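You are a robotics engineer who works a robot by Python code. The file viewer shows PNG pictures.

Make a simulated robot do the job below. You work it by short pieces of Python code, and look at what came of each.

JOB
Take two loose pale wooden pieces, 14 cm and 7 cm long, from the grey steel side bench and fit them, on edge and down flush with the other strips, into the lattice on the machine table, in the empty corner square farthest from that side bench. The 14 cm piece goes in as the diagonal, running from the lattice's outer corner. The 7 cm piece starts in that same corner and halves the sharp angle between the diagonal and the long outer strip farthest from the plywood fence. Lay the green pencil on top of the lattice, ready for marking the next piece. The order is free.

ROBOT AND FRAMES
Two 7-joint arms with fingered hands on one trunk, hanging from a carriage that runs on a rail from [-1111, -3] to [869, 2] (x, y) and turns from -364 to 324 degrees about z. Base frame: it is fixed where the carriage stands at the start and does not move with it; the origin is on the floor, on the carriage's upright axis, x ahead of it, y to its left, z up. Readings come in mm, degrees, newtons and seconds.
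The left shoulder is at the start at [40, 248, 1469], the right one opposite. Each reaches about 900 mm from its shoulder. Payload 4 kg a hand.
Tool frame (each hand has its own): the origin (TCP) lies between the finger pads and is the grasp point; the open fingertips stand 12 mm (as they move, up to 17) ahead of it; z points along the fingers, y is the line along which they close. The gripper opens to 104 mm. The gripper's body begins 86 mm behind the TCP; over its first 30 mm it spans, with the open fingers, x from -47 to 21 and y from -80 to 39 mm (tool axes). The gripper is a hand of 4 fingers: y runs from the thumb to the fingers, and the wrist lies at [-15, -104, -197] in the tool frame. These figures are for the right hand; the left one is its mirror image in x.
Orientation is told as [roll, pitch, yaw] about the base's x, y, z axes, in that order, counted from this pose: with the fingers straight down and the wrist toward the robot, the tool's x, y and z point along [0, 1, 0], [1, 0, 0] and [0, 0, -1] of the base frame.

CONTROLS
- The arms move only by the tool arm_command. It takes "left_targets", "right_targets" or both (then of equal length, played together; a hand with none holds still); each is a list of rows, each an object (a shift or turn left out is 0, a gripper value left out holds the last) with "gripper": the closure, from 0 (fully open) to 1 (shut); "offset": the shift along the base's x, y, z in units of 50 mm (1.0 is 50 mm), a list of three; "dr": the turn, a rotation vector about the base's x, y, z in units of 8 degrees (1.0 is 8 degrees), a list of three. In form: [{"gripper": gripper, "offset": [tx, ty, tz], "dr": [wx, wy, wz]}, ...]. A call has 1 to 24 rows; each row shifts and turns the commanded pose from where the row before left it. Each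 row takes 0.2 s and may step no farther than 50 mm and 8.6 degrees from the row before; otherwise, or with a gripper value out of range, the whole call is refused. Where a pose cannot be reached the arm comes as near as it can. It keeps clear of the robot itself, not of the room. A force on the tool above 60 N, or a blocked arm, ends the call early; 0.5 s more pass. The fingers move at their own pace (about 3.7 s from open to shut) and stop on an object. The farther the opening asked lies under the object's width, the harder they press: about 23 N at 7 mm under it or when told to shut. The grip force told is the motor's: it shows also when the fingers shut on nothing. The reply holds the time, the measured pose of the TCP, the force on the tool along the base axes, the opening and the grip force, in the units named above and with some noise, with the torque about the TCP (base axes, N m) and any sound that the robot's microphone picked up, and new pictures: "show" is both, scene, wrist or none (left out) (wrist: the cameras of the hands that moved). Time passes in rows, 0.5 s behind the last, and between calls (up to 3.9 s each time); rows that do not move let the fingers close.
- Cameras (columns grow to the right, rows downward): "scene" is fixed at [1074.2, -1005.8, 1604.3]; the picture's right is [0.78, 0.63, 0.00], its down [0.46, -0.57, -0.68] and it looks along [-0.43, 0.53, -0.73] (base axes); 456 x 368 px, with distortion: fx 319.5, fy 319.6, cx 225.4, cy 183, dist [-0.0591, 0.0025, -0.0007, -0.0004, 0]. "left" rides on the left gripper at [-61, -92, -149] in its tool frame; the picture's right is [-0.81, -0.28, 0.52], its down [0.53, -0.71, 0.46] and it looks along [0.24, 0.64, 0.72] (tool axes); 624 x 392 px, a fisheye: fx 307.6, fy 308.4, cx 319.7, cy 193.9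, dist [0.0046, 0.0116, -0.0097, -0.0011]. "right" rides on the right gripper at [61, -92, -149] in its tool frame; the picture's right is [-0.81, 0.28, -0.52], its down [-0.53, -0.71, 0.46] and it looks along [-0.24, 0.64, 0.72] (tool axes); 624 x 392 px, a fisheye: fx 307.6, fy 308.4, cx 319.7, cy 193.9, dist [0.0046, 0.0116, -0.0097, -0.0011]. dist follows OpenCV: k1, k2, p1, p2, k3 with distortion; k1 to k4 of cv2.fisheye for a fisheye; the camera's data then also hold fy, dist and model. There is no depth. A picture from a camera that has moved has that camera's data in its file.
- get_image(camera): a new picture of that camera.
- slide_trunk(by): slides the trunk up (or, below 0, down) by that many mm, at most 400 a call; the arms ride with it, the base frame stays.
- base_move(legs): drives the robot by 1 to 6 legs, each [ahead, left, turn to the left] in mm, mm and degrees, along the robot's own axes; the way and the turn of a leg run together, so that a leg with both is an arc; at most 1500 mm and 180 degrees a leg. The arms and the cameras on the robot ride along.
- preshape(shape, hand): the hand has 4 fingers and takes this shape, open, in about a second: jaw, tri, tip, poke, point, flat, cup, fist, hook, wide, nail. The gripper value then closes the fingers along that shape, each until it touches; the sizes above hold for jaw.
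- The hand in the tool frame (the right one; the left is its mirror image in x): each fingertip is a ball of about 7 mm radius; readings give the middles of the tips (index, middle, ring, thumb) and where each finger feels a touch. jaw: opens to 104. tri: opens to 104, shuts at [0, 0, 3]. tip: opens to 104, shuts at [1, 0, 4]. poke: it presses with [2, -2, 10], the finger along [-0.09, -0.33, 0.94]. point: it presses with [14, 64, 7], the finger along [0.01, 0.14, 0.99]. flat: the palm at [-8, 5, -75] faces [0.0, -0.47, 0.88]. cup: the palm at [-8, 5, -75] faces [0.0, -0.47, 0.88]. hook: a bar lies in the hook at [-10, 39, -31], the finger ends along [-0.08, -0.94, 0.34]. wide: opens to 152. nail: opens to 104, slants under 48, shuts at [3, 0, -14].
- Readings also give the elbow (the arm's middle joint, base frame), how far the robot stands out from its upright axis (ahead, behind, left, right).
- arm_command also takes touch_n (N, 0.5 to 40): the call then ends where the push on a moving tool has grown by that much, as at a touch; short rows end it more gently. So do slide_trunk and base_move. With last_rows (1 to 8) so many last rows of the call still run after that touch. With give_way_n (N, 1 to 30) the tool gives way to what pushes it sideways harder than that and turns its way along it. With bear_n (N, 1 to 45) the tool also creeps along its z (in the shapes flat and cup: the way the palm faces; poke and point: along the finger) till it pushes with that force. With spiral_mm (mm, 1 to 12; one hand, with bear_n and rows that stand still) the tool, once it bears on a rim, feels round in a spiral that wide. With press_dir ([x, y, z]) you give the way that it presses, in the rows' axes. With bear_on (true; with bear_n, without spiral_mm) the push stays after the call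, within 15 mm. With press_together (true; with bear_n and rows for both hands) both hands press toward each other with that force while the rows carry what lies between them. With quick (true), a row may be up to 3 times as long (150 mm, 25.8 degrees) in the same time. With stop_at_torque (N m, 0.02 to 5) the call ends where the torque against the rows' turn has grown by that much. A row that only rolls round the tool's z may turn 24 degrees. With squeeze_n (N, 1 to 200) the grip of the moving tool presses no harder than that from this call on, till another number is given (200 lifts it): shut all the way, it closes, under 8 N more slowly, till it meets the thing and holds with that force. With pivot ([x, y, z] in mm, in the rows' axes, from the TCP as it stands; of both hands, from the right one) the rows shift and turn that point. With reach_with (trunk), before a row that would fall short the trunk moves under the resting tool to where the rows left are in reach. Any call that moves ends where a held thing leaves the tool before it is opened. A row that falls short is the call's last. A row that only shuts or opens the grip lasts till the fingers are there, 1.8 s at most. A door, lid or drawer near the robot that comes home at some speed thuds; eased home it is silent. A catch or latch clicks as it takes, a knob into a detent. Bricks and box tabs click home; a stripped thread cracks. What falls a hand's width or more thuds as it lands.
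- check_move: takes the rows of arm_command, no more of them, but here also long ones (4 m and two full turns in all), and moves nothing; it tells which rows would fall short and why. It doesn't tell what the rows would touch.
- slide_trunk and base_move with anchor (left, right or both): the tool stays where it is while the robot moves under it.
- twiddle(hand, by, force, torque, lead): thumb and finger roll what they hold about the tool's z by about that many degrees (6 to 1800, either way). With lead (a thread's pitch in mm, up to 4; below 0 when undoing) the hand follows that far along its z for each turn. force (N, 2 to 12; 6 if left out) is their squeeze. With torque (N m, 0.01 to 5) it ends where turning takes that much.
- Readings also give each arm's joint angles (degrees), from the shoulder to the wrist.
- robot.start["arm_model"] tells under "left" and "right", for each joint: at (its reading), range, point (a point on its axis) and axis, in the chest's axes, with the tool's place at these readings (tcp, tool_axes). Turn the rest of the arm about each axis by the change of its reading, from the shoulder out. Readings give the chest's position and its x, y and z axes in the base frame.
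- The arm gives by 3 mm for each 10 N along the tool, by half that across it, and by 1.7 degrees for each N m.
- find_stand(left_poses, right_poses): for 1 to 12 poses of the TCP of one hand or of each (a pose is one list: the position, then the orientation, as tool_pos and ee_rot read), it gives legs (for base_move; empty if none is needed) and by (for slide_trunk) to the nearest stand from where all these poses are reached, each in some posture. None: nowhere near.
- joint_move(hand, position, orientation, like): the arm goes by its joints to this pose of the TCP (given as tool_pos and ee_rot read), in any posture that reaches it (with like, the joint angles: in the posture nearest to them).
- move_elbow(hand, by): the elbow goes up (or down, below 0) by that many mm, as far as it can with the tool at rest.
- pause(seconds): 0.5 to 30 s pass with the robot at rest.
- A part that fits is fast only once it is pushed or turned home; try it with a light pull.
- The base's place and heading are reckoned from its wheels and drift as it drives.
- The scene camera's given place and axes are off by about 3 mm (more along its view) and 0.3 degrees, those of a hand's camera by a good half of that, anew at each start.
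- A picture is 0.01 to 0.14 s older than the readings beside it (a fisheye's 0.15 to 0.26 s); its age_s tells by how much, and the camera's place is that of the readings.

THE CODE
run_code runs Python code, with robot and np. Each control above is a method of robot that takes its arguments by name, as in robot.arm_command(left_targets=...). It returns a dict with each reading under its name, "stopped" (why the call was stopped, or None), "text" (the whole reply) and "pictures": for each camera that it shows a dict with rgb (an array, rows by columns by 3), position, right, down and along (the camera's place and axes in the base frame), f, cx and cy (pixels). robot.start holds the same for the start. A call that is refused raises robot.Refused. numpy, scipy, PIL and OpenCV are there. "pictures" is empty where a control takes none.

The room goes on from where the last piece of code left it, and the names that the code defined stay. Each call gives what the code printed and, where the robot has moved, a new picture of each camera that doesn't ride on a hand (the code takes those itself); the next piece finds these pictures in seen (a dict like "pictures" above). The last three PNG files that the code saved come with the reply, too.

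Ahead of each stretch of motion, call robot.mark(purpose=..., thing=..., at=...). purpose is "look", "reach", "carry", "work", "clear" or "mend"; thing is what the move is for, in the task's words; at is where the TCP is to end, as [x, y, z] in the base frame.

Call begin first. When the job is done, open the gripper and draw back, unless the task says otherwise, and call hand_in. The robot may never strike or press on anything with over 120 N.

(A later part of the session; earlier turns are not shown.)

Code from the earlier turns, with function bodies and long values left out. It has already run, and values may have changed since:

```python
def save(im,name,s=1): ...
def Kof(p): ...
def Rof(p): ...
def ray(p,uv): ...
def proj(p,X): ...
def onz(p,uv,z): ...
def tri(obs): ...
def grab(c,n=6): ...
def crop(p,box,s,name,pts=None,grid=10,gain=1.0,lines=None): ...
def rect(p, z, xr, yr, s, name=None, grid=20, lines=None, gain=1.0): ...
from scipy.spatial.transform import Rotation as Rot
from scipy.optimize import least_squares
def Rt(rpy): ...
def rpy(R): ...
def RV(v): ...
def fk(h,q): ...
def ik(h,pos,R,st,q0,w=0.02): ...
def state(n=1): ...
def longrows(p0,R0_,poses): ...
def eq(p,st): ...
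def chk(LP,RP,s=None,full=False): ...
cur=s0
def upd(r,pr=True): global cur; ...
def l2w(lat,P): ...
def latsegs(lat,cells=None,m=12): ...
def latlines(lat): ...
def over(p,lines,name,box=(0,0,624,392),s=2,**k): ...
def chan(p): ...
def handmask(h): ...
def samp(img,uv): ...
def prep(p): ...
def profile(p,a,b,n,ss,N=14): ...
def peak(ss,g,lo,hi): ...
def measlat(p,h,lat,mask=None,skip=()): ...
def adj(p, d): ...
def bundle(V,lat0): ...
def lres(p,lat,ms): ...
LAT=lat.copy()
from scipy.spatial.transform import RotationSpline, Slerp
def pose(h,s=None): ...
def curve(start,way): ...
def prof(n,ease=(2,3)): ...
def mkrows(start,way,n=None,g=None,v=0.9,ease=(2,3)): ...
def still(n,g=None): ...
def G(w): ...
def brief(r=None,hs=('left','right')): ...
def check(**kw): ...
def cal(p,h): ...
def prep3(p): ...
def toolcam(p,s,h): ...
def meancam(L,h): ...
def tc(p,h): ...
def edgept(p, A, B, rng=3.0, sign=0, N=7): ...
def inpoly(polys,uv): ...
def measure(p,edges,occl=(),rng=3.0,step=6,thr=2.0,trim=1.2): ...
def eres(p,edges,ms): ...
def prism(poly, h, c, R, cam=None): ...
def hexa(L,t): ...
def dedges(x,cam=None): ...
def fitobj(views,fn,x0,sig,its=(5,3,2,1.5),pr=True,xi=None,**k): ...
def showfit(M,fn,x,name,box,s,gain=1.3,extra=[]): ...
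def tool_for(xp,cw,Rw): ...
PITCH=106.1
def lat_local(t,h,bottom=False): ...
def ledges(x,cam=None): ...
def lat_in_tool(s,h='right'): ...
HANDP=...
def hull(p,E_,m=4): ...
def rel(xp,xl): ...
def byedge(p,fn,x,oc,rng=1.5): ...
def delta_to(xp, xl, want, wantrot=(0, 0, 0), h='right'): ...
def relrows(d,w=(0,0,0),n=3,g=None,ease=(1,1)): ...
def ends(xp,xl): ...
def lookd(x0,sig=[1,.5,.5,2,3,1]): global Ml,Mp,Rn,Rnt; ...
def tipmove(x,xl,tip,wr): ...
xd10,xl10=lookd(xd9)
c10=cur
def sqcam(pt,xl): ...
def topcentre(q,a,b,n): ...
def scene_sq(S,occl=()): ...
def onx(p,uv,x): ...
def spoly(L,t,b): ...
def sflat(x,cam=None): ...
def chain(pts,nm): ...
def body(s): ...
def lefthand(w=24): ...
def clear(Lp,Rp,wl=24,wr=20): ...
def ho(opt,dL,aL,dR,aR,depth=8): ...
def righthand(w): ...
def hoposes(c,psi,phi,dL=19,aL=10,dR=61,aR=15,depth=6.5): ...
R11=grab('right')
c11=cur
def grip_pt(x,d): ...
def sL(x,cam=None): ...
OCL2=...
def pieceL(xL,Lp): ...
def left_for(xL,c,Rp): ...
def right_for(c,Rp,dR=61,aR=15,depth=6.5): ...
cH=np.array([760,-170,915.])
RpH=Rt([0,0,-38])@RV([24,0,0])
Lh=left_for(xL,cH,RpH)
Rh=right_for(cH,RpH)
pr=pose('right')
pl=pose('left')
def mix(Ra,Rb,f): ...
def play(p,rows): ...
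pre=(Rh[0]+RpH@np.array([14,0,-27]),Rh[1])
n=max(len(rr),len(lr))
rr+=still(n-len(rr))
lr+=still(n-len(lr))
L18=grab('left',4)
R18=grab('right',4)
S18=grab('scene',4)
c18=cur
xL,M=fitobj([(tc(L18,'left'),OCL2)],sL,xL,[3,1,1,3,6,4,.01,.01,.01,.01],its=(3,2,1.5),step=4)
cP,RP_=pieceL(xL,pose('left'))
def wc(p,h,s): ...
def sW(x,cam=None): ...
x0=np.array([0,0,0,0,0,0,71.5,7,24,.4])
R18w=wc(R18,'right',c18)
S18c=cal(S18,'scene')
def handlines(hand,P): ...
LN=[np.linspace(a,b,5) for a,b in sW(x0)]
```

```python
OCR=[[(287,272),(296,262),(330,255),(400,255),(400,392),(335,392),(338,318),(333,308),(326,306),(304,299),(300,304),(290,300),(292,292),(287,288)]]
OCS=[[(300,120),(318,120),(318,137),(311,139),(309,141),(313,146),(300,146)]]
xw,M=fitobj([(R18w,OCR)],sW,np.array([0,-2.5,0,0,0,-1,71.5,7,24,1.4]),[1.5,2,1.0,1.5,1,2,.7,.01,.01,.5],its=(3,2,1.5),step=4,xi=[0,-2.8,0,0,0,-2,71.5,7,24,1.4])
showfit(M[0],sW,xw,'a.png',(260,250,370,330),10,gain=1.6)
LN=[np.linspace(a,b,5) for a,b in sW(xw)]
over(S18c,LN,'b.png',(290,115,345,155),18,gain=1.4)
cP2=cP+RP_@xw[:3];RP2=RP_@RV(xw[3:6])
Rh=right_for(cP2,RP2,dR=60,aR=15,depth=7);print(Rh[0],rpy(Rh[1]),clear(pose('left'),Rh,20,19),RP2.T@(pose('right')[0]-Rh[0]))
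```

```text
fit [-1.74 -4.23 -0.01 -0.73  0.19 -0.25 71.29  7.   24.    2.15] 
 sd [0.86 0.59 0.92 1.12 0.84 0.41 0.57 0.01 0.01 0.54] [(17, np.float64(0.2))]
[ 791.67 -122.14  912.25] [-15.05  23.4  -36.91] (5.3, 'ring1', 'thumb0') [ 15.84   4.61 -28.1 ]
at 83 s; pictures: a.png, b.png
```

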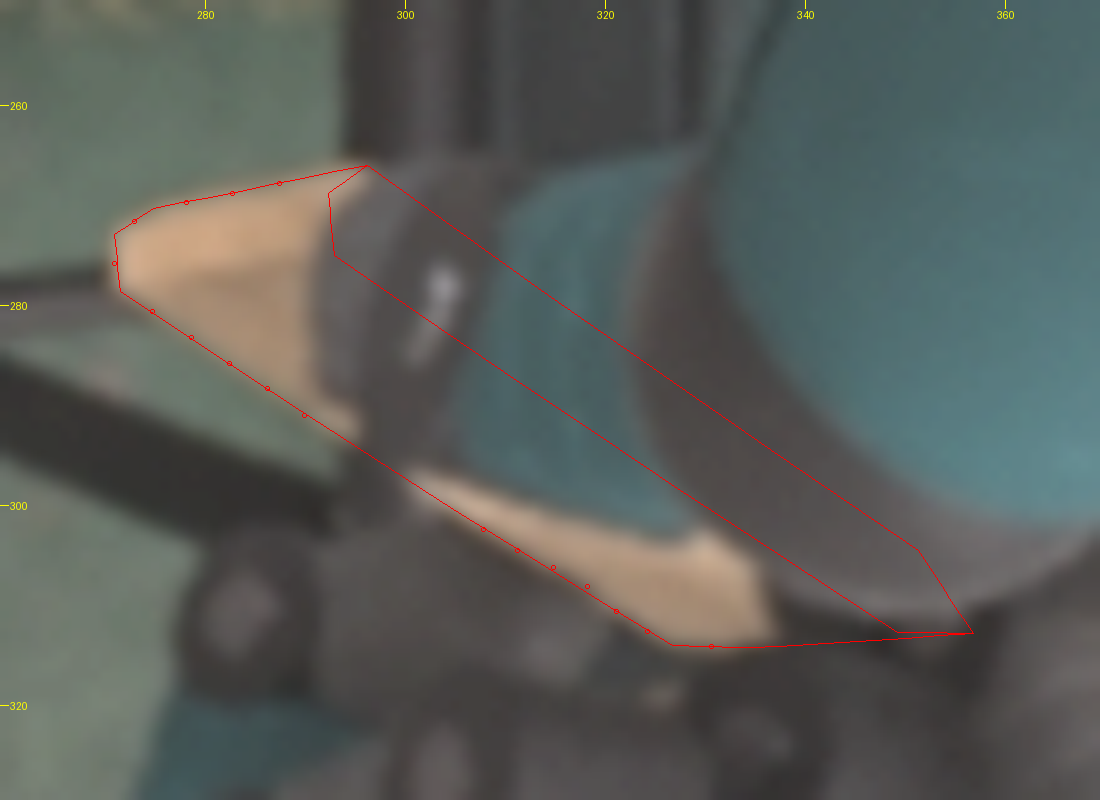

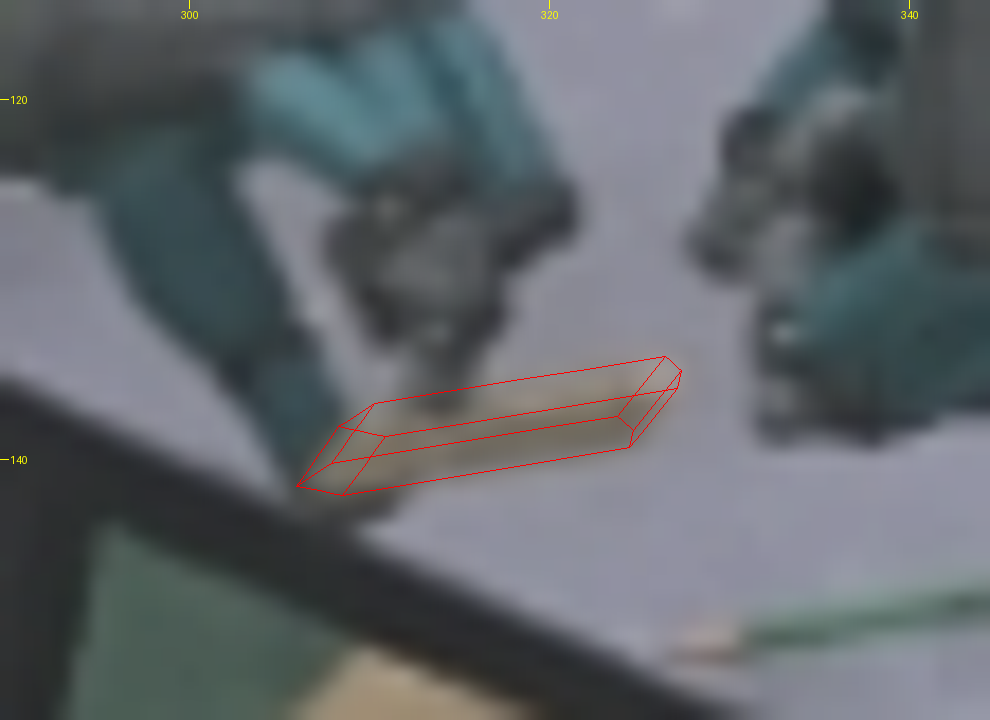

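```python
Rh=right_for(cP2+RP2@[0,1,0],RP2,dR=60,aR=15,depth=7)
robot.mark(purpose='reach',thing='7 cm piece',at=[float(a) for a in Rh[0]])
rr=mkrows(pose('right'),[(Rh[0]+RP2@[7,0.5,-14],Rh[1]),Rh],n=5,ease=(1,2))
check(right_targets=rr)
upd(robot.arm_command(right_targets=rr,touch_n=2.5),False);brief()
L19=grab('left',4);R19=grab('right',4);S19=grab('scene',4);c19=cur
xL,M=fitobj([(tc(L19,'left'),OCL2)],sL,xL,[3,1,1,3,6,4,.01,.01,.01,.01],its=(3,2,1.5),step=4)
over(wc(R19,'right',c19),LN,'a.png',(250,200,430,380),6,gain=1.6)
over(cal(S19,'scene'),LN+handlines(righthand(19),pose('right')),'b.png',(290,110,350,155),16,gain=1.4)
crop(L19,(240,160,380,330),6,'c.png',gain=1.8)
```

```text
every row is in reach
t 84.8 stopped None
  left_touch : [[-2.9, 10.1, -12.7], None, None, [-2.4, -13.4, -11.4]]
  right joints allow a turn about the tool's z of : [60.0, -140.0]
left tool_pos=[774.6, -154.1, 899.9] ee_rot=[17.2, -68.0, -43.0] contact_force=[0.3, 0.0, -0.8] torque=[0.0, -0.03, 0.01] width=19.3 grasp_force=3.1 fingertips=[[-3.0, 15.6, -13.0], [8.4, -2.7, -52.3], [24.4, -5.8, -60.8], [-3.1, -18.5, -15.2]] joint angles=[15.8, 23.9, -79.6, 90.9, -93.5, -71.9, 109.7]
right tool_pos=[791.9, -121.1, 912.2] ee_rot=[-14.9, 23.5, -37.0] contact_force=[0.6, 0.0, -0.4] torque=[0.03, 0.04, 0.0] width=18.2 grasp_force=0.0 fingertips=[[0.4, 15.6, 4.3], [-8.8, -3.6, -47.3], [-24.6, -7.3, -54.8], [0.0, -17.8, 3.2]] joint angles=[55.8, 5.2, -77.3, 80.9, 40.0, -103.8, 78.3]
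fit [-20.63  14.23  -9.58   2.19 -11.53  -2.11  71.5    7.    24.     0.4 ] 
 sd [0.22 0.53 0.69 0.59 0.65 0.43 0.01 0.01 0.01 0.01] [(20, np.float64(0.11))]
at 85 s; pictures: scene, a.png, b.png, c.png
```

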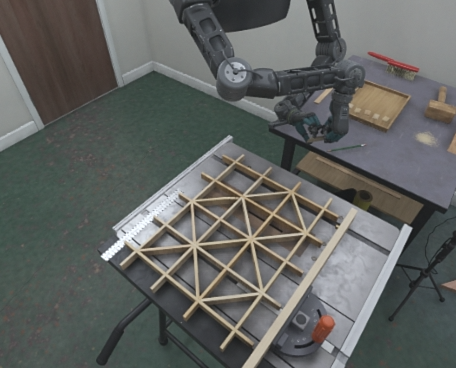

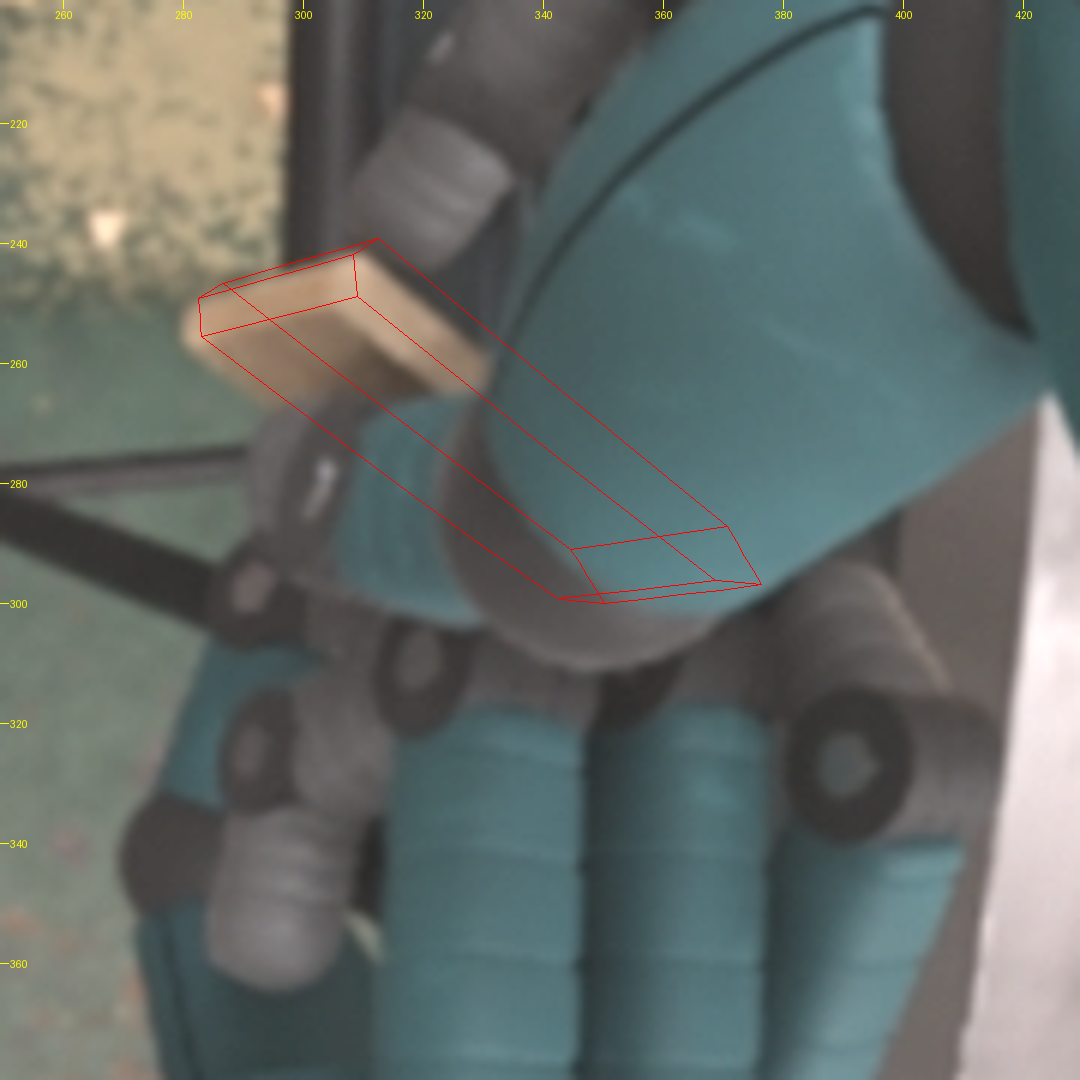

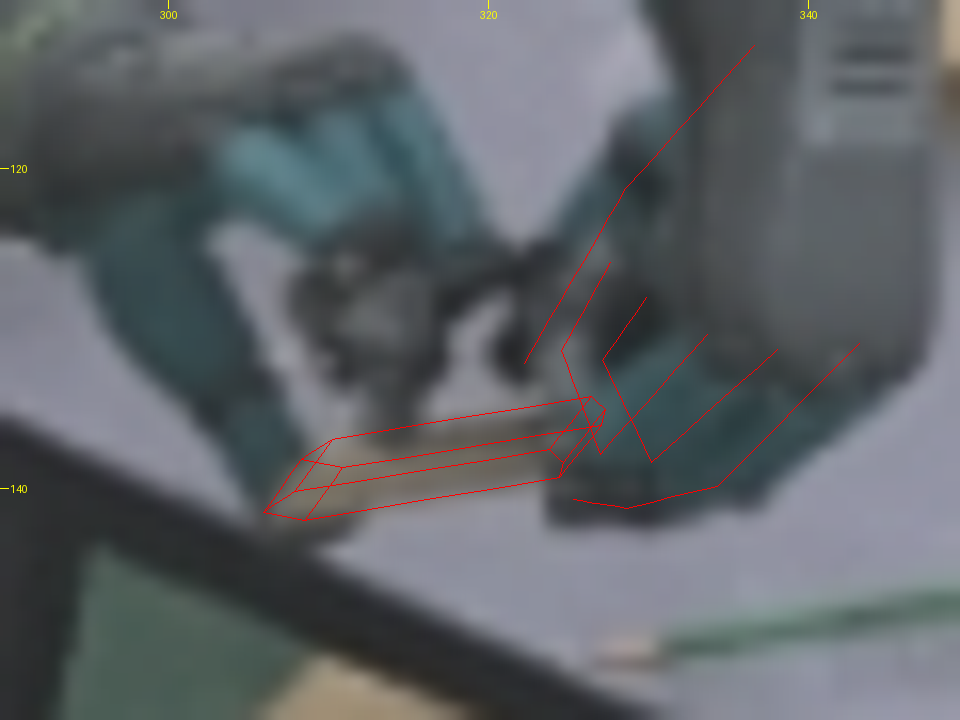

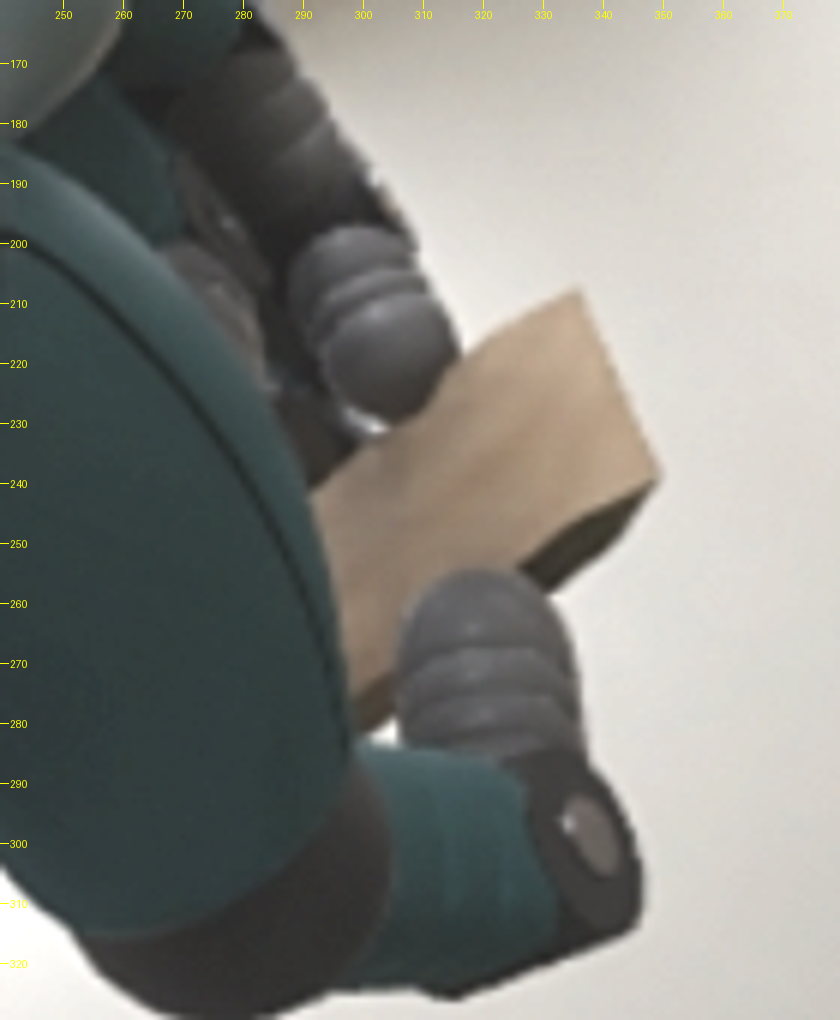

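```python
rr=relrows(RP2@[0.3,-0.5,1.3],n=1)+still(2,1.0)
upd(robot.arm_command(right_targets=rr,squeeze_n=12),False);brief()
L20=grab('left',4);R20=grab('right',4);c20=cur
xL20,M=fitobj([(tc(L20,'left'),OCL2)],sL,xL,[3,1,1,3,6,4,.01,.01,.01,.01],its=(3,2,1.5),step=4)
# piece in right tool: origin on the top edge, 60 mm from the sharp tip
def sR(x,cam=None): return prism(np.array(spoly(x[6],x[7],x[9]))-[60,0],x[8],x[:3],RV(x[3:6]),cam)
OCR2=[[(291,262),(298,252),(310,248),(326,249),(335,225),(440,200),(440,262),(388,289),(362,303),(330,305),(290,282)]]
R20t=tc(R20,'right')
xR,M=fitobj([(R20t,OCR2+[[(280,285),(440,250),(440,392),(280,392)]])],sR,[-1,-1,-3.5,0,15,0,71.3,7,24,2],[3,.4,4,3,2,2,.01,.01,.01,.4],its=(3,2,1.5),step=4)
showfit(M[0],sR,xR,'a.png',(265,215,405,325),8,gain=1.6)
crop(R20,(265,215,405,325),8,'b.png',gain=1.6)
```

```text
t 87.2 stopped None
  left_mean force : [-0.14, -0.26, -0.27]
  left_touch : [[0.1, 10.8, -8.8], None, None, [0.1, -13.7, -9.3]]
  right_mean force : [0.45, 0.27, 0.12]
  right_touch : [[1.7, 2.0, 3.9], None, None, [0.1, -4.9, 2.8]]
  right joints allow a turn about the tool's z of : [60.0, -140.0]
left tool_pos=[774.5, -154.3, 899.9] ee_rot=[17.2, -68.0, -43.0] contact_force=[-1.3, 0.0, 0.2] torque=[0.01, 0.01, 0.02] width=19.3 grasp_force=3.1 fingertips=[[-3.0, 15.5, -14.1], [8.4, -2.7, -52.3], [24.4, -5.8, -60.8], [-3.1, -18.5, -15.2]] joint angles=[15.8, 23.8, -79.6, 90.9, -93.5, -71.9, 109.7]
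right tool_pos=[792.9, -120.4, 911.1] ee_rot=[-14.9, 23.5, -36.9] contact_force=[1.0, 0.5, 0.4] torque=[0.0, 0.02, 0.01] width=2.6 grasp_force=11.7 fingertips=[[0.7, 6.3, 4.7], [-8.8, -3.0, -59.2], [-24.4, -3.5, -65.0], [0.2, -9.7, 2.3]] joint angles=[55.7, 5.2, -77.3, 81.1, 39.9, -103.7, 78.4]
fit [-21.14  14.02  -4.64   7.71  -6.08  -1.06  71.5    7.    24.     0.4 ] 
 sd [0.28 0.7  0.93 0.6  0.55 0.41 0.01 0.01 0.01 0.01] [(22, np.float64(0.09))]
fit [-1.61 -1.06 -1.49  0.51 28.42  5.07 71.3   7.   24.    2.64] 
 sd [0.37 0.4  0.71 0.68 0.72 1.73 0.01 0.01 0.01 0.49] [(11, np.float64(0.71))]
at 87 s; pictures: scene, a.png, b.png
```

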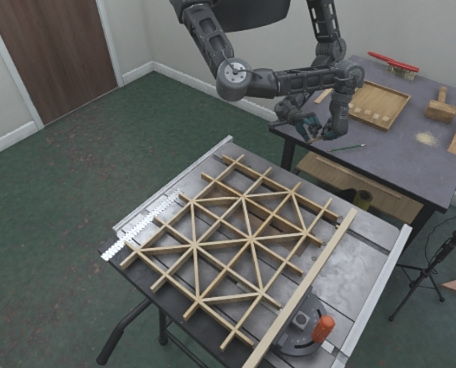

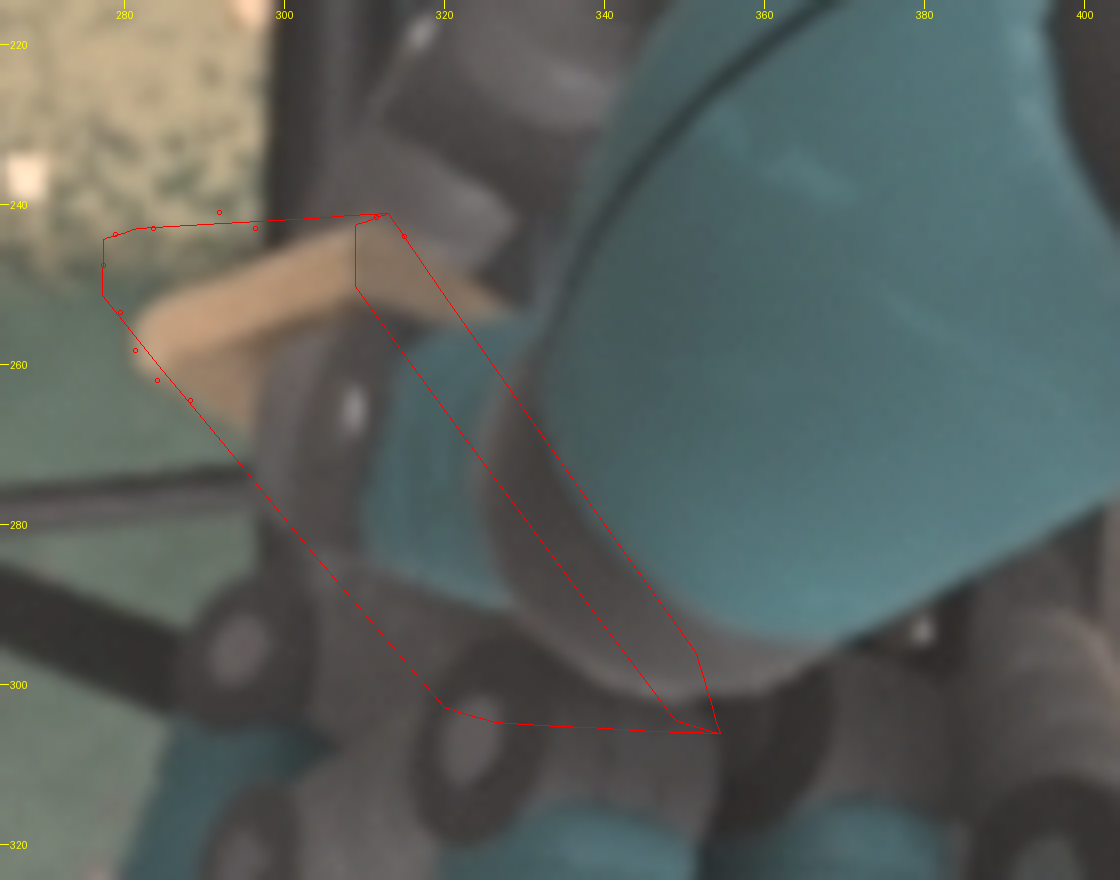

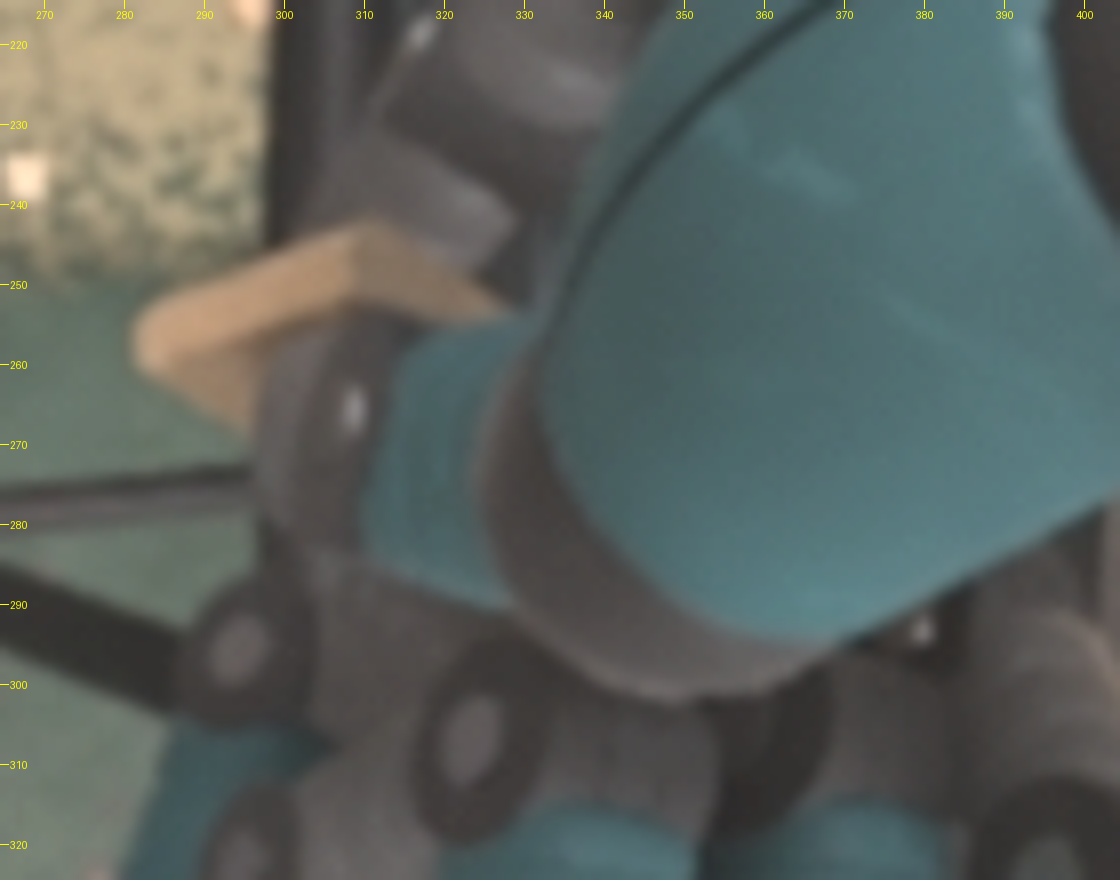

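```python
xR,M=fitobj([(R20t,OCR2+[[(280,285),(440,250),(440,392),(280,392)]])],sR,[-1.5,-1,-2,6,15,-5,71.3,7,24,2.3],[3,.4,4,2,1,2,.01,.01,.01,.4],its=(1.8,1.5,1.2),step=4)
showfit(M[0],sR,xR,'a.png',(265,215,405,325),8,gain=1.6)
print('contact in piece frame',RV(xR[3:6]).T@(np.array([0.5,-1.4,3.4])-xR[:3])+[60,0,0])
xL20,M=fitobj([(tc(L20,'left'),OCL2)],sL,xL20,[3,1,3,3,6,4,.01,.01,.01,.01],its=(2,1.5),step=4)
showfit(M[0],sL,xL20,'b.png',(260,180,380,310),7,gain=1.5)
def L2R(xL,s):
    c,Rp=pieceL(xL,pose('left',s));t,R=pose('right',s)
    return np.r_[R.T@(c+Rp@[60,0,0]-t),np.degrees(Rot.from_matrix(R.T@Rp).as_rotvec())]
print(L2R(xL,c19),L2R(xL20,c20))
```

```text
fit [-1.43 -0.84 -4.74  4.95 12.91 -4.9  71.3   7.   24.    2.82] 
 sd [0.42 0.43 0.72 0.85 0.74 1.69 0.01 0.01 0.01 0.33] [(12, np.float64(0.19))]
contact in piece frame [60.07  0.25  8.38]
fit [-20.99  14.37  -4.15   7.49  -6.08  -1.01  71.5    7.    24.     0.4 ] 
 sd [0.27 0.67 0.89 0.58 0.54 0.4  0.01 0.01 0.01 0.01] [(22, np.float64(0.08))]
[-0.56  4.7  -4.25  0.33 14.82 -0.18] [-1.99  3.57 -5.92  4.87 15.32 -6.3 ]
at 87 s; pictures: a.png, b.png
```

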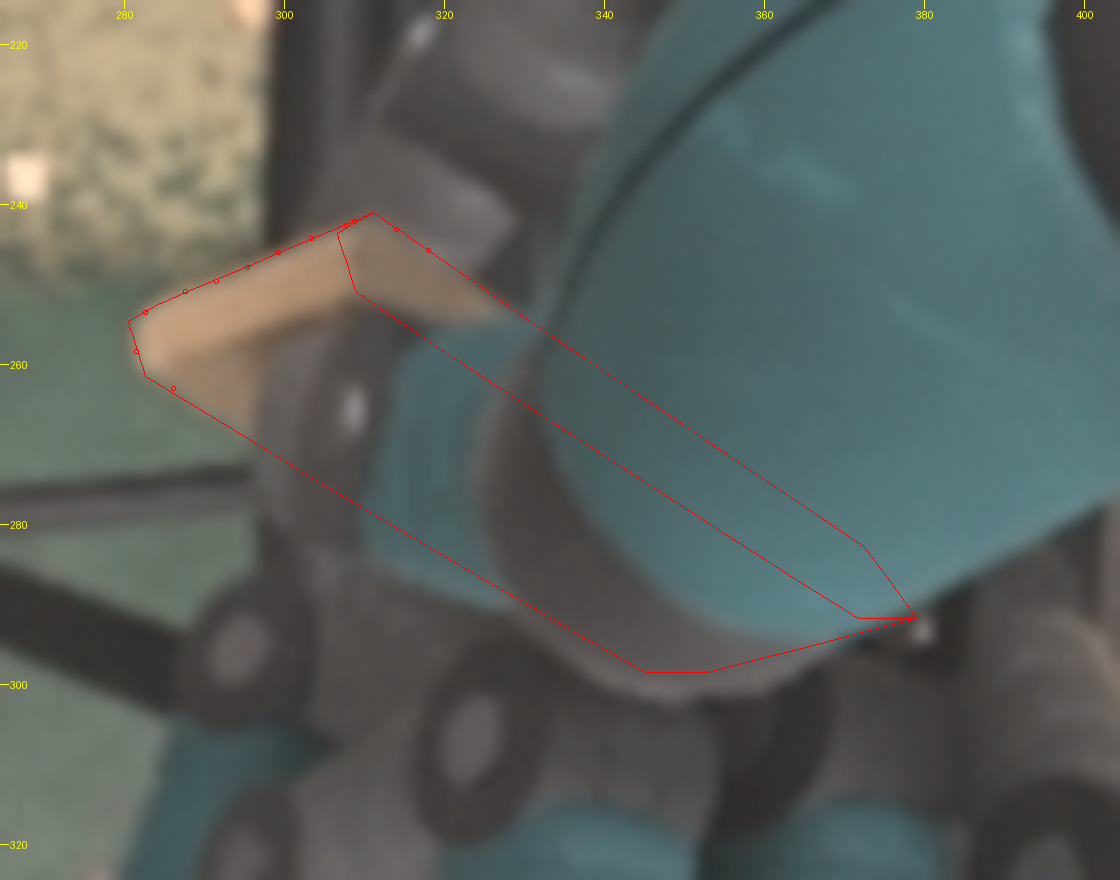

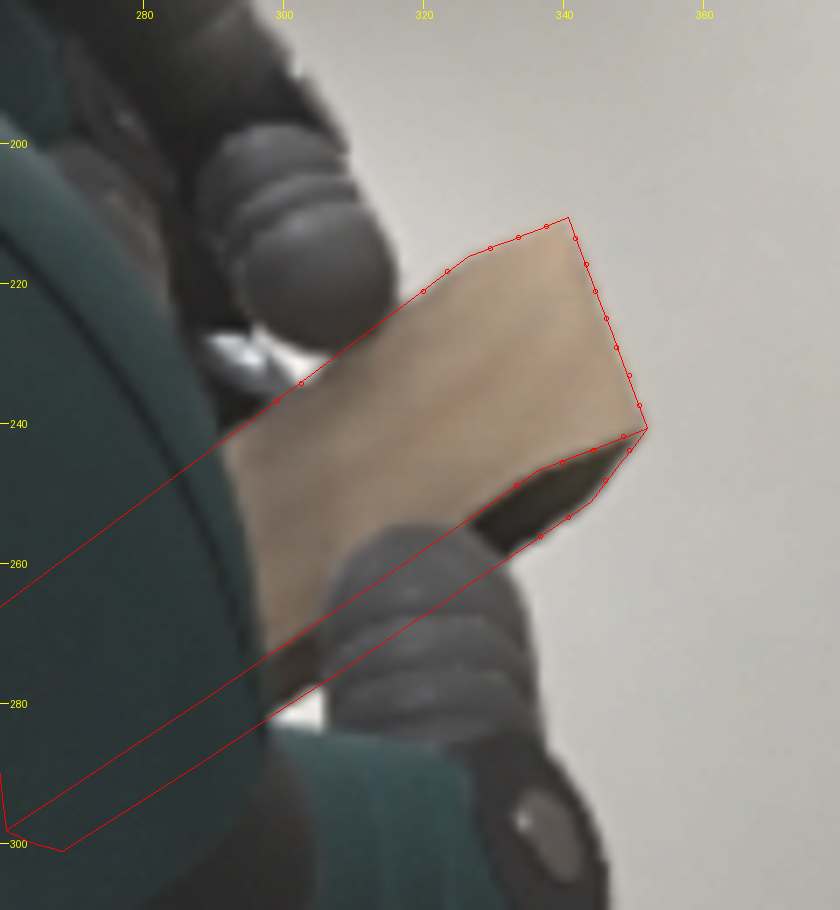

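```python
robot.mark(purpose='clear',thing='7 cm piece',at=[float(a) for a in pose('left')[0]])
upd(robot.arm_command(left_targets=still(1,G(38))),False);brief()
L21=grab('left',4);R21=grab('right',4);c21=cur
OCL3=[[(200,100),(270,130),(303,185),(315,215),(305,224),(296,228),(296,255),(301,282),(305,272),(315,263),(330,263),(340,278),(355,330),(200,392)]]
xL21,M=fitobj([(tc(L21,'left'),OCL3)],sL,xL20,[3,3,3,4,6,4,.01,.01,.01,.01],its=(4,2,1.5),step=4)
showfit(M[0],sL,xL21,'b.png',(260,180,380,310),7,gain=1.5)
print(L2R(xL21,c21))
xR21,M=fitobj([(tc(R21,'right'),OCR2+[[(280,285),(440,250),(440,392),(280,392)]])],sR,np.r_[xR[:3],L2R(xL21,c21)[3:],71.3,7,24,2.5],[3,.4,4,1,.6,1,.01,.01,.01,.4],its=(1.8,1.5,1.2),step=4)
showfit(M[0],sR,xR21,'a.png',(265,215,405,325),8,gain=1.6)
```

```text
t 88.3 stopped None
  left_mean force : [-0.42, -0.29, 0.09]
  right_mean force : [0.09, 0.29, -0.06]
  right_touch : [[1.3, 1.8, 4.1], None, None, [0.7, -4.5, 2.7]]
  left joints allow a turn about the tool's z of : [270.0, -110.0]
left tool_pos=[774.8, -154.1, 899.9] ee_rot=[17.2, -68.0, -43.0] contact_force=[-0.2, 0.8, -0.4] torque=[-0.01, 0.03, -0.02] width=36.6 grasp_force=0.1 fingertips=[[-1.9, 25.8, -13.0], [9.5, -4.7, -48.8], [24.6, -7.4, -54.6], [-1.9, -27.3, -15.0]] joint angles=[15.8, 23.9, -79.6, 90.9, -93.5, -71.9, 109.7]
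right tool_pos=[792.7, -120.6, 910.9] ee_rot=[-15.0, 23.4, -37.1] contact_force=[0.8, -0.4, 0.4] torque=[0.0, -0.02, 0.05] width=1.1 grasp_force=12.5 fingertips=[[0.7, 6.3, 4.7], [-9.1, -1.5, -58.8], [-24.4, -3.5, -65.0], [0.1, -9.9, 3.2]] joint angles=[55.7, 5.3, -77.3, 81.1, 39.9, -103.8, 78.4]
fit [-21.93  15.09  -3.15   7.39  -5.39  -1.53  71.5    7.    24.     0.4 ] 
 sd [0.25 0.61 0.82 0.47 0.49 0.38 0.01 0.01 0.01 0.01] [(37, np.float64(0.09))]
[-2.28  4.07 -6.3   4.69 14.81 -7.15]
fit [-1.43 -0.6  -4.33  4.29 12.61 -6.45 71.3   7.   24.    2.99] 
 sd [0.45 0.48 0.77 0.6  0.74 1.19 0.01 0.01 0.01 0.37] [(12, np.float64(0.16))]
at 88 s; pictures: scene, b.png, a.png
```

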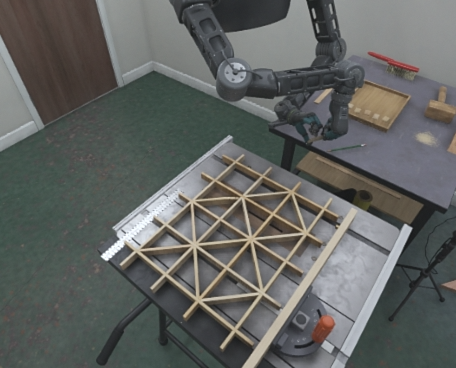

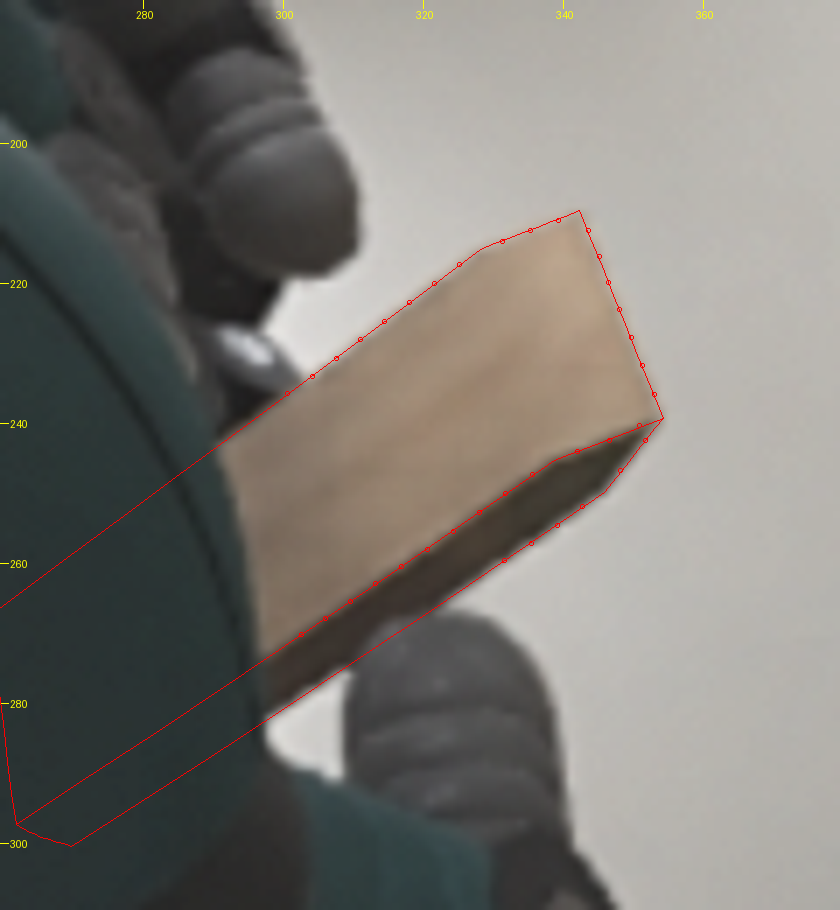

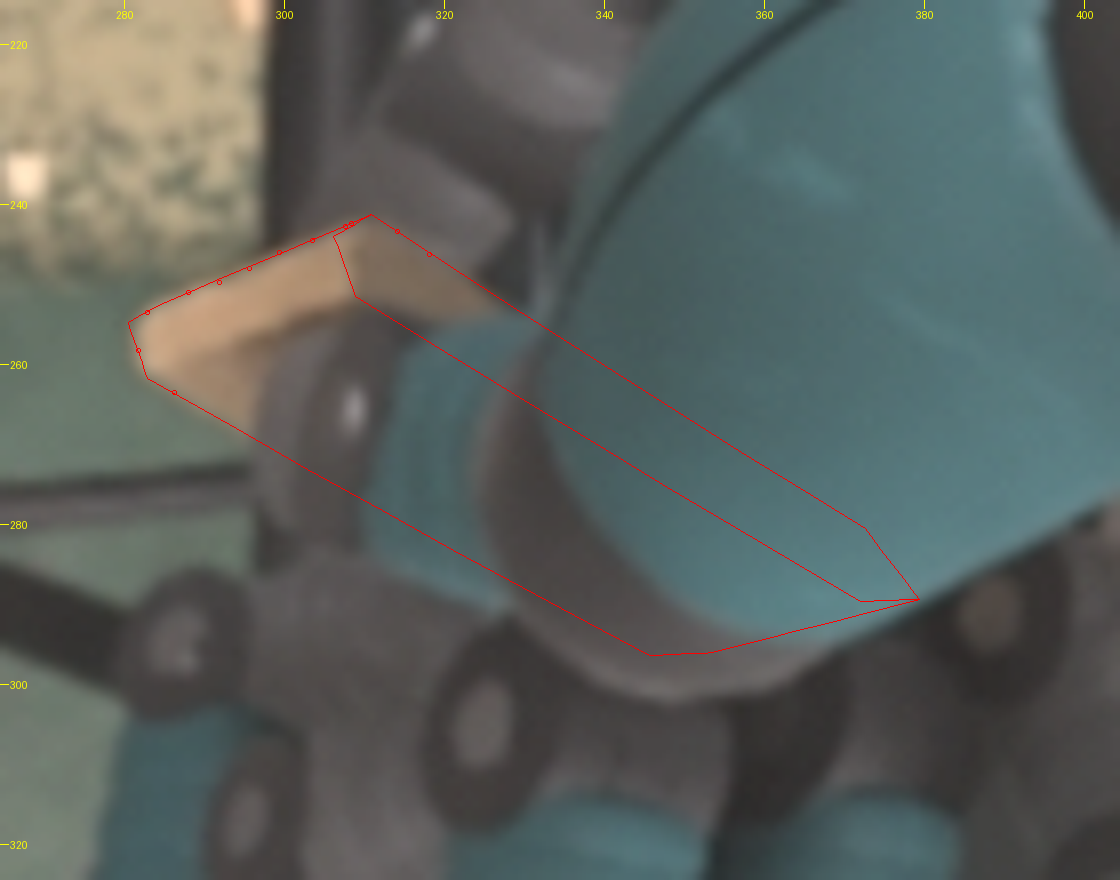

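```python
R11t=tc(R11,'right')
HOPEN=[(312,175),(345,143),(390,113),(430,115),(500,143),(624,145),(624,392),(480,392),(480,345),(440,318),(420,268),(365,325),(290,368),(262,362),(262,325),(310,285),(328,235),(335,205),(312,195)]
xl11,Ml=fitobj([(R11t,[HOPEN])],ledges,lat_in_tool(c11)+[3,0,0,0,0,0,0],[5,5,5,2,2,2,0.3],its=(4,2,1.5),step=10)
t,R=pose('right',c11);print('square now',t+R@xl11[:3],rpy(R@RV(xl11[3:6])))
t_,R_=pose('right',c10);print(t_+R_@xl10[:3],rpy(R_@RV(xl10[3:6])))
CEN=(t+R@xl11[:3]+t_+R_@xl10[:3])/2;RD=Rt([0,0,(rpy(R@RV(xl11[3:6]))[2]+rpy(R_@RV(xl10[3:6]))[2])/2])
xS=np.array([-1.4,-0.8,-4.5,4.7,14.3,-7.0,71.3,7,24,2.7])
APEX=np.array([-(PITCH-7)/np.sqrt(2)+3.5,-3.5,0]);RB=RV([0,0,-22.5])
def wantS(back,up): return APEX+RB@[60+back,0,0]+[0,0,-up]
tp,tR=tool_for(xS,CEN+RD@wantS(8,24+9),RD@RB);print(tp,rpy(tR))
pr=pose('right')
rr=mkrows(pr,[(pr[0]+[20,-26,-1],pr[1]),([795,-300,948],mix(pr[1],tR,.35)),([705,-590,948],mix(pr[1],tR,.85)),(tp,tR)],ease=(3,3),v=.85)
print(len(rr),[clear(pose('left'),b,37,3)[0] for b in play(pr,rr)][:6]);check(right_targets=rr)
robot.mark(purpose='carry',thing='7 cm piece',at=[float(a) for a in tool_for(xS,CEN+RD@wantS(0,0),RD@RB)[0]])
upd(robot.arm_command(right_targets=rr),False);brief(hs=['right'])
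R22=grab('right');S22=grab('scene',10);c22=cur
save(R22['rgb'],'a.png',2);crop(S22,(115,205,205,285),12,'b.png')
```

```text
fit [-23.97   9.46  46.73   2.3   -5.58   0.77   7.28] 
 sd [0.03 0.04 0.08 0.03 0.03 0.01 0.03] [(209, np.float64(0.19))]
square now [ 671.36 -761.48  884.88] [ -0.16  -0.17 -44.26]
[ 671.14 -761.27  884.5 ] [ -0.19  -0.13 -44.39]
[ 648.74 -743.78  913.08] [-14.02  -5.51 -28.19]
19 [15.4, 27.4, 23.7, 43.4, 76.5, 113.6]
every row is in reach
t 92.6 stopped None
  right_touch : [[0.4, 2.5, 4.4], None, None, [1.2, -5.0, 3.1]]
  right joints allow a turn about the tool's z of : [160.0, -10.0]
right tool_pos=[647.5, -744.1, 914.4] ee_rot=[-14.2, -5.5, -28.2] contact_force=[-0.5, 0.0, -1.2] torque=[0.02, -0.01, -0.02] width=1.0 grasp_force=12.5 fingertips=[[0.7, 6.3, 4.7], [-9.1, -1.5, -58.8], [-24.4, -3.5, -65.0], [0.1, -9.9, 3.2]] joint angles=[44.0, 80.3, -71.2, 88.4, 37.1, -32.3, 45.5]
at 93 s; pictures: scene, a.png, b.png
```

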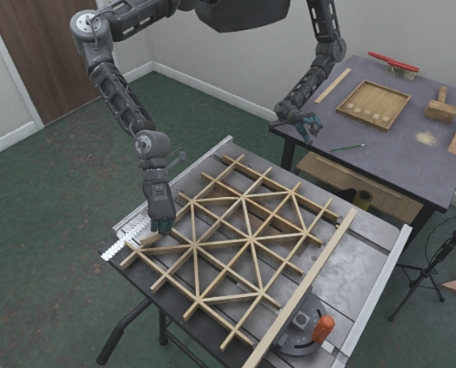

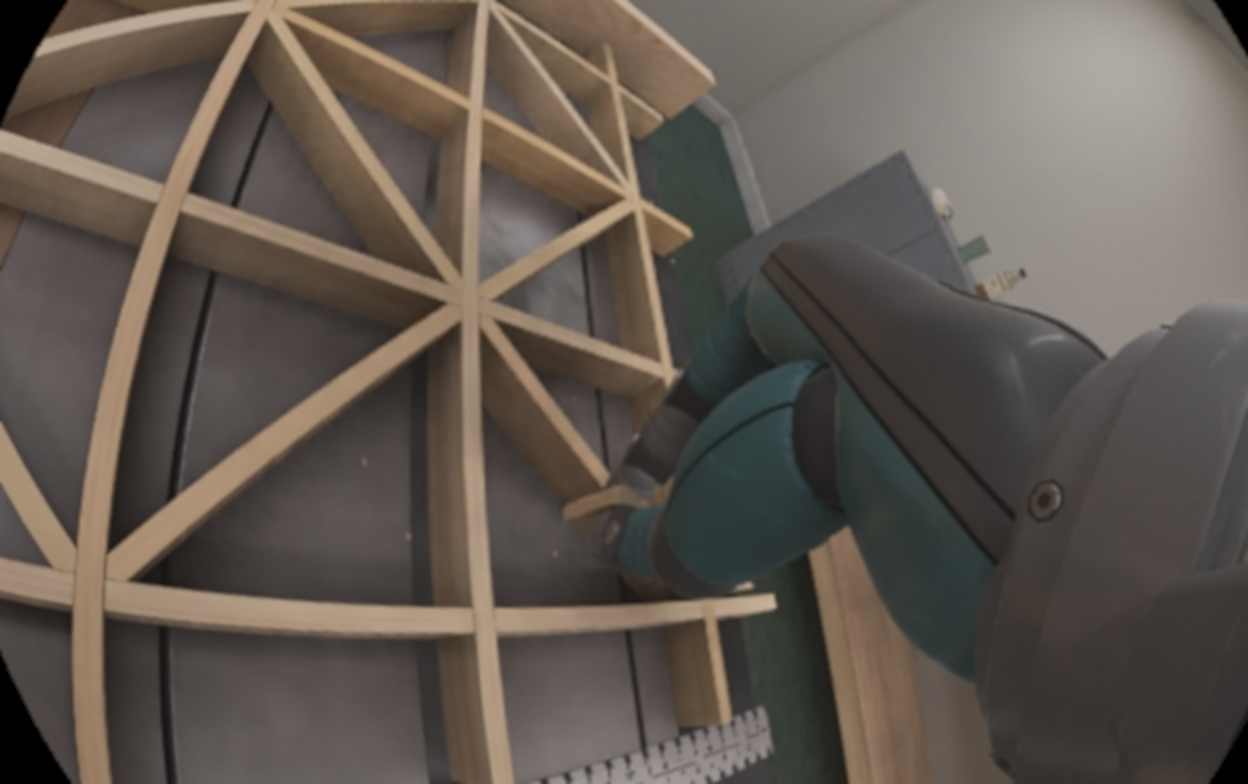

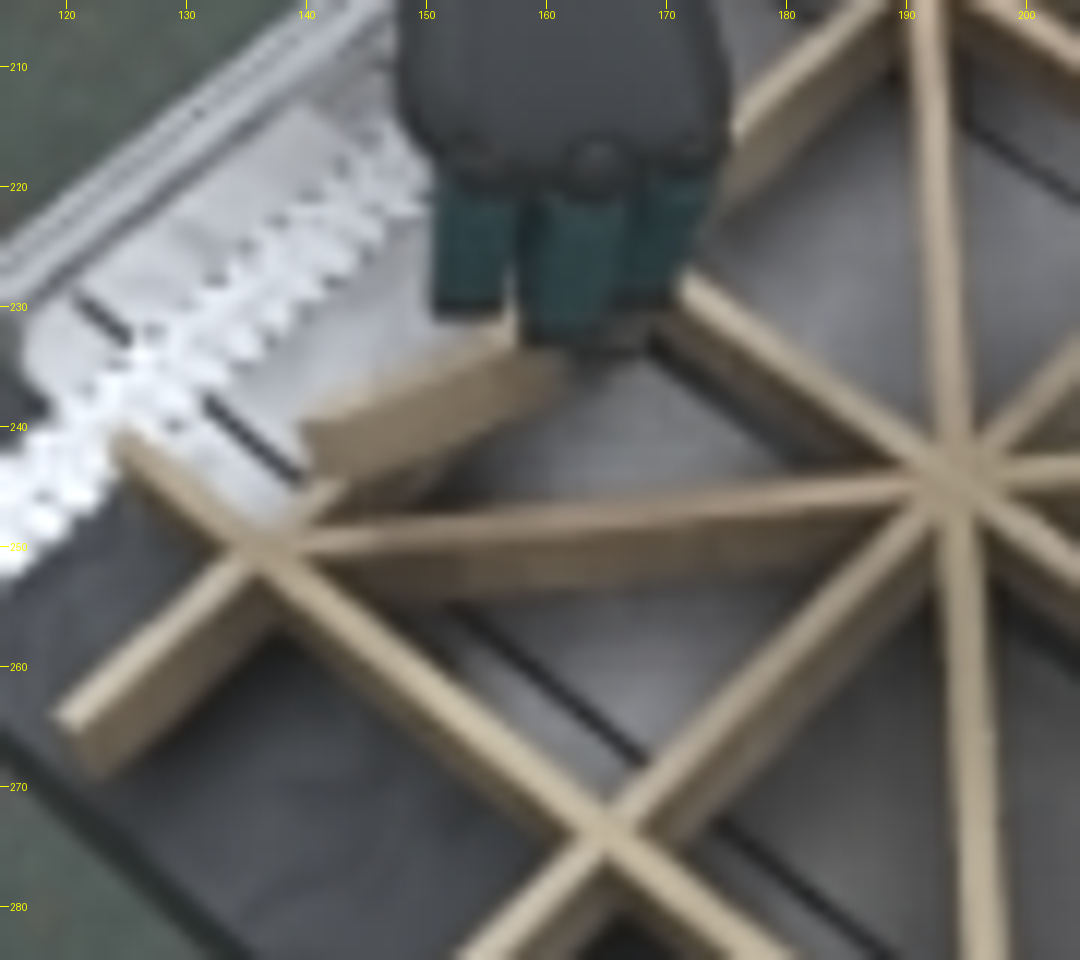

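```python
def scene_in_sq(S,pr=True):
    p=cal({k:v for k,v in S.items() if k not in('sp','sp3')},'scene');lat=LAT+[2,2,0,0,0,0]
    mask=np.zeros(S['rgb'].shape[:2],np.uint8);mask[120:246,138:182]=1
    for it in range(2):
        ms=measlat(p,'scene',lat,mask)
        s=least_squares(lambda x:lres(p,np.r_[x[0],x[1],LAT[2],x[2],LAT[4:]],ms)/.1,lat[[0,1,3]],loss='cauchy');lat=np.r_[s.x[0],s.x[1],LAT[2],s.x[2],LAT[4:]]
    if pr: print('lattice shift since start',(lat-LAT)[[0,1,3]],len(ms))
    c=l2w(lat,(lat[4]/2,lat[4]/2,0))[0];R=Rt([0,0,lat[3]-45]);q=dict(p);q['position']=R.T@(p['position']-c)
    for k in('right','down','along'): q[k]=R.T@p[k]
    return q,lat
def sq2tool(q,xl):
    Rl=RV(xl[3:6]);p=dict(q);p['position']=Rl@q['position']+xl[:3]
    for k in('right','down','along'): p[k]=Rl@q[k]
    return p
def endsS(x,xl):
    c,w=rel(x,xl);R=RV(w)
    for nm,q in(('tip top',(-60,0,0)),('tip bot',(-60,0,24)),('blunt top',(11.3,0,0)),('blunt bot',(11.3,0,24))): print(nm,RB.T@(c+R@np.array(q)-APEX))
    print('rot',np.degrees(Rot.from_matrix(RB.T@R).as_rotvec()))
R22t=tc(R22,'right')
xl22,Ml=fitobj([(R22t,[HANDP,hull(R22t,sR(xS),7)])],ledges,lat_in_tool(c22),[5,5,5,2,2,2,0.3],its=(4,2,1.5),step=10)
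Sq,_=scene_in_sq(S22);St=sq2tool(Sq,xl22)
endsS(xS,xl22)
LN=[np.linspace(a,b,5) for a,b in sR(xS)]
over(St,LN,'a.png',(130,220,180,260),20)
over(R22t,LN,'b.png',(265,215,405,325),8,gain=1.6)
crop(R22,(265,215,405,325),8,'c.png',gain=1.6)
```

```text
fit [ 3.87 26.3  32.34  7.35 13.39 15.29  7.26] 
 sd [0.03 0.03 0.06 0.02 0.03 0.01 0.03] [(221, np.float64(0.25))]
lattice shift since start [2.26 1.98 0.13] 99
tip top [  7.52  -1.24 -34.51]
tip bot [  7.43  -1.28 -10.51]
blunt top [ 78.82  -1.11 -34.23]
blunt bot [ 78.73  -1.16 -10.23]
rot [ 0.12 -0.22  0.1 ]
at 93 s; pictures: a.png, b.png, c.png
```

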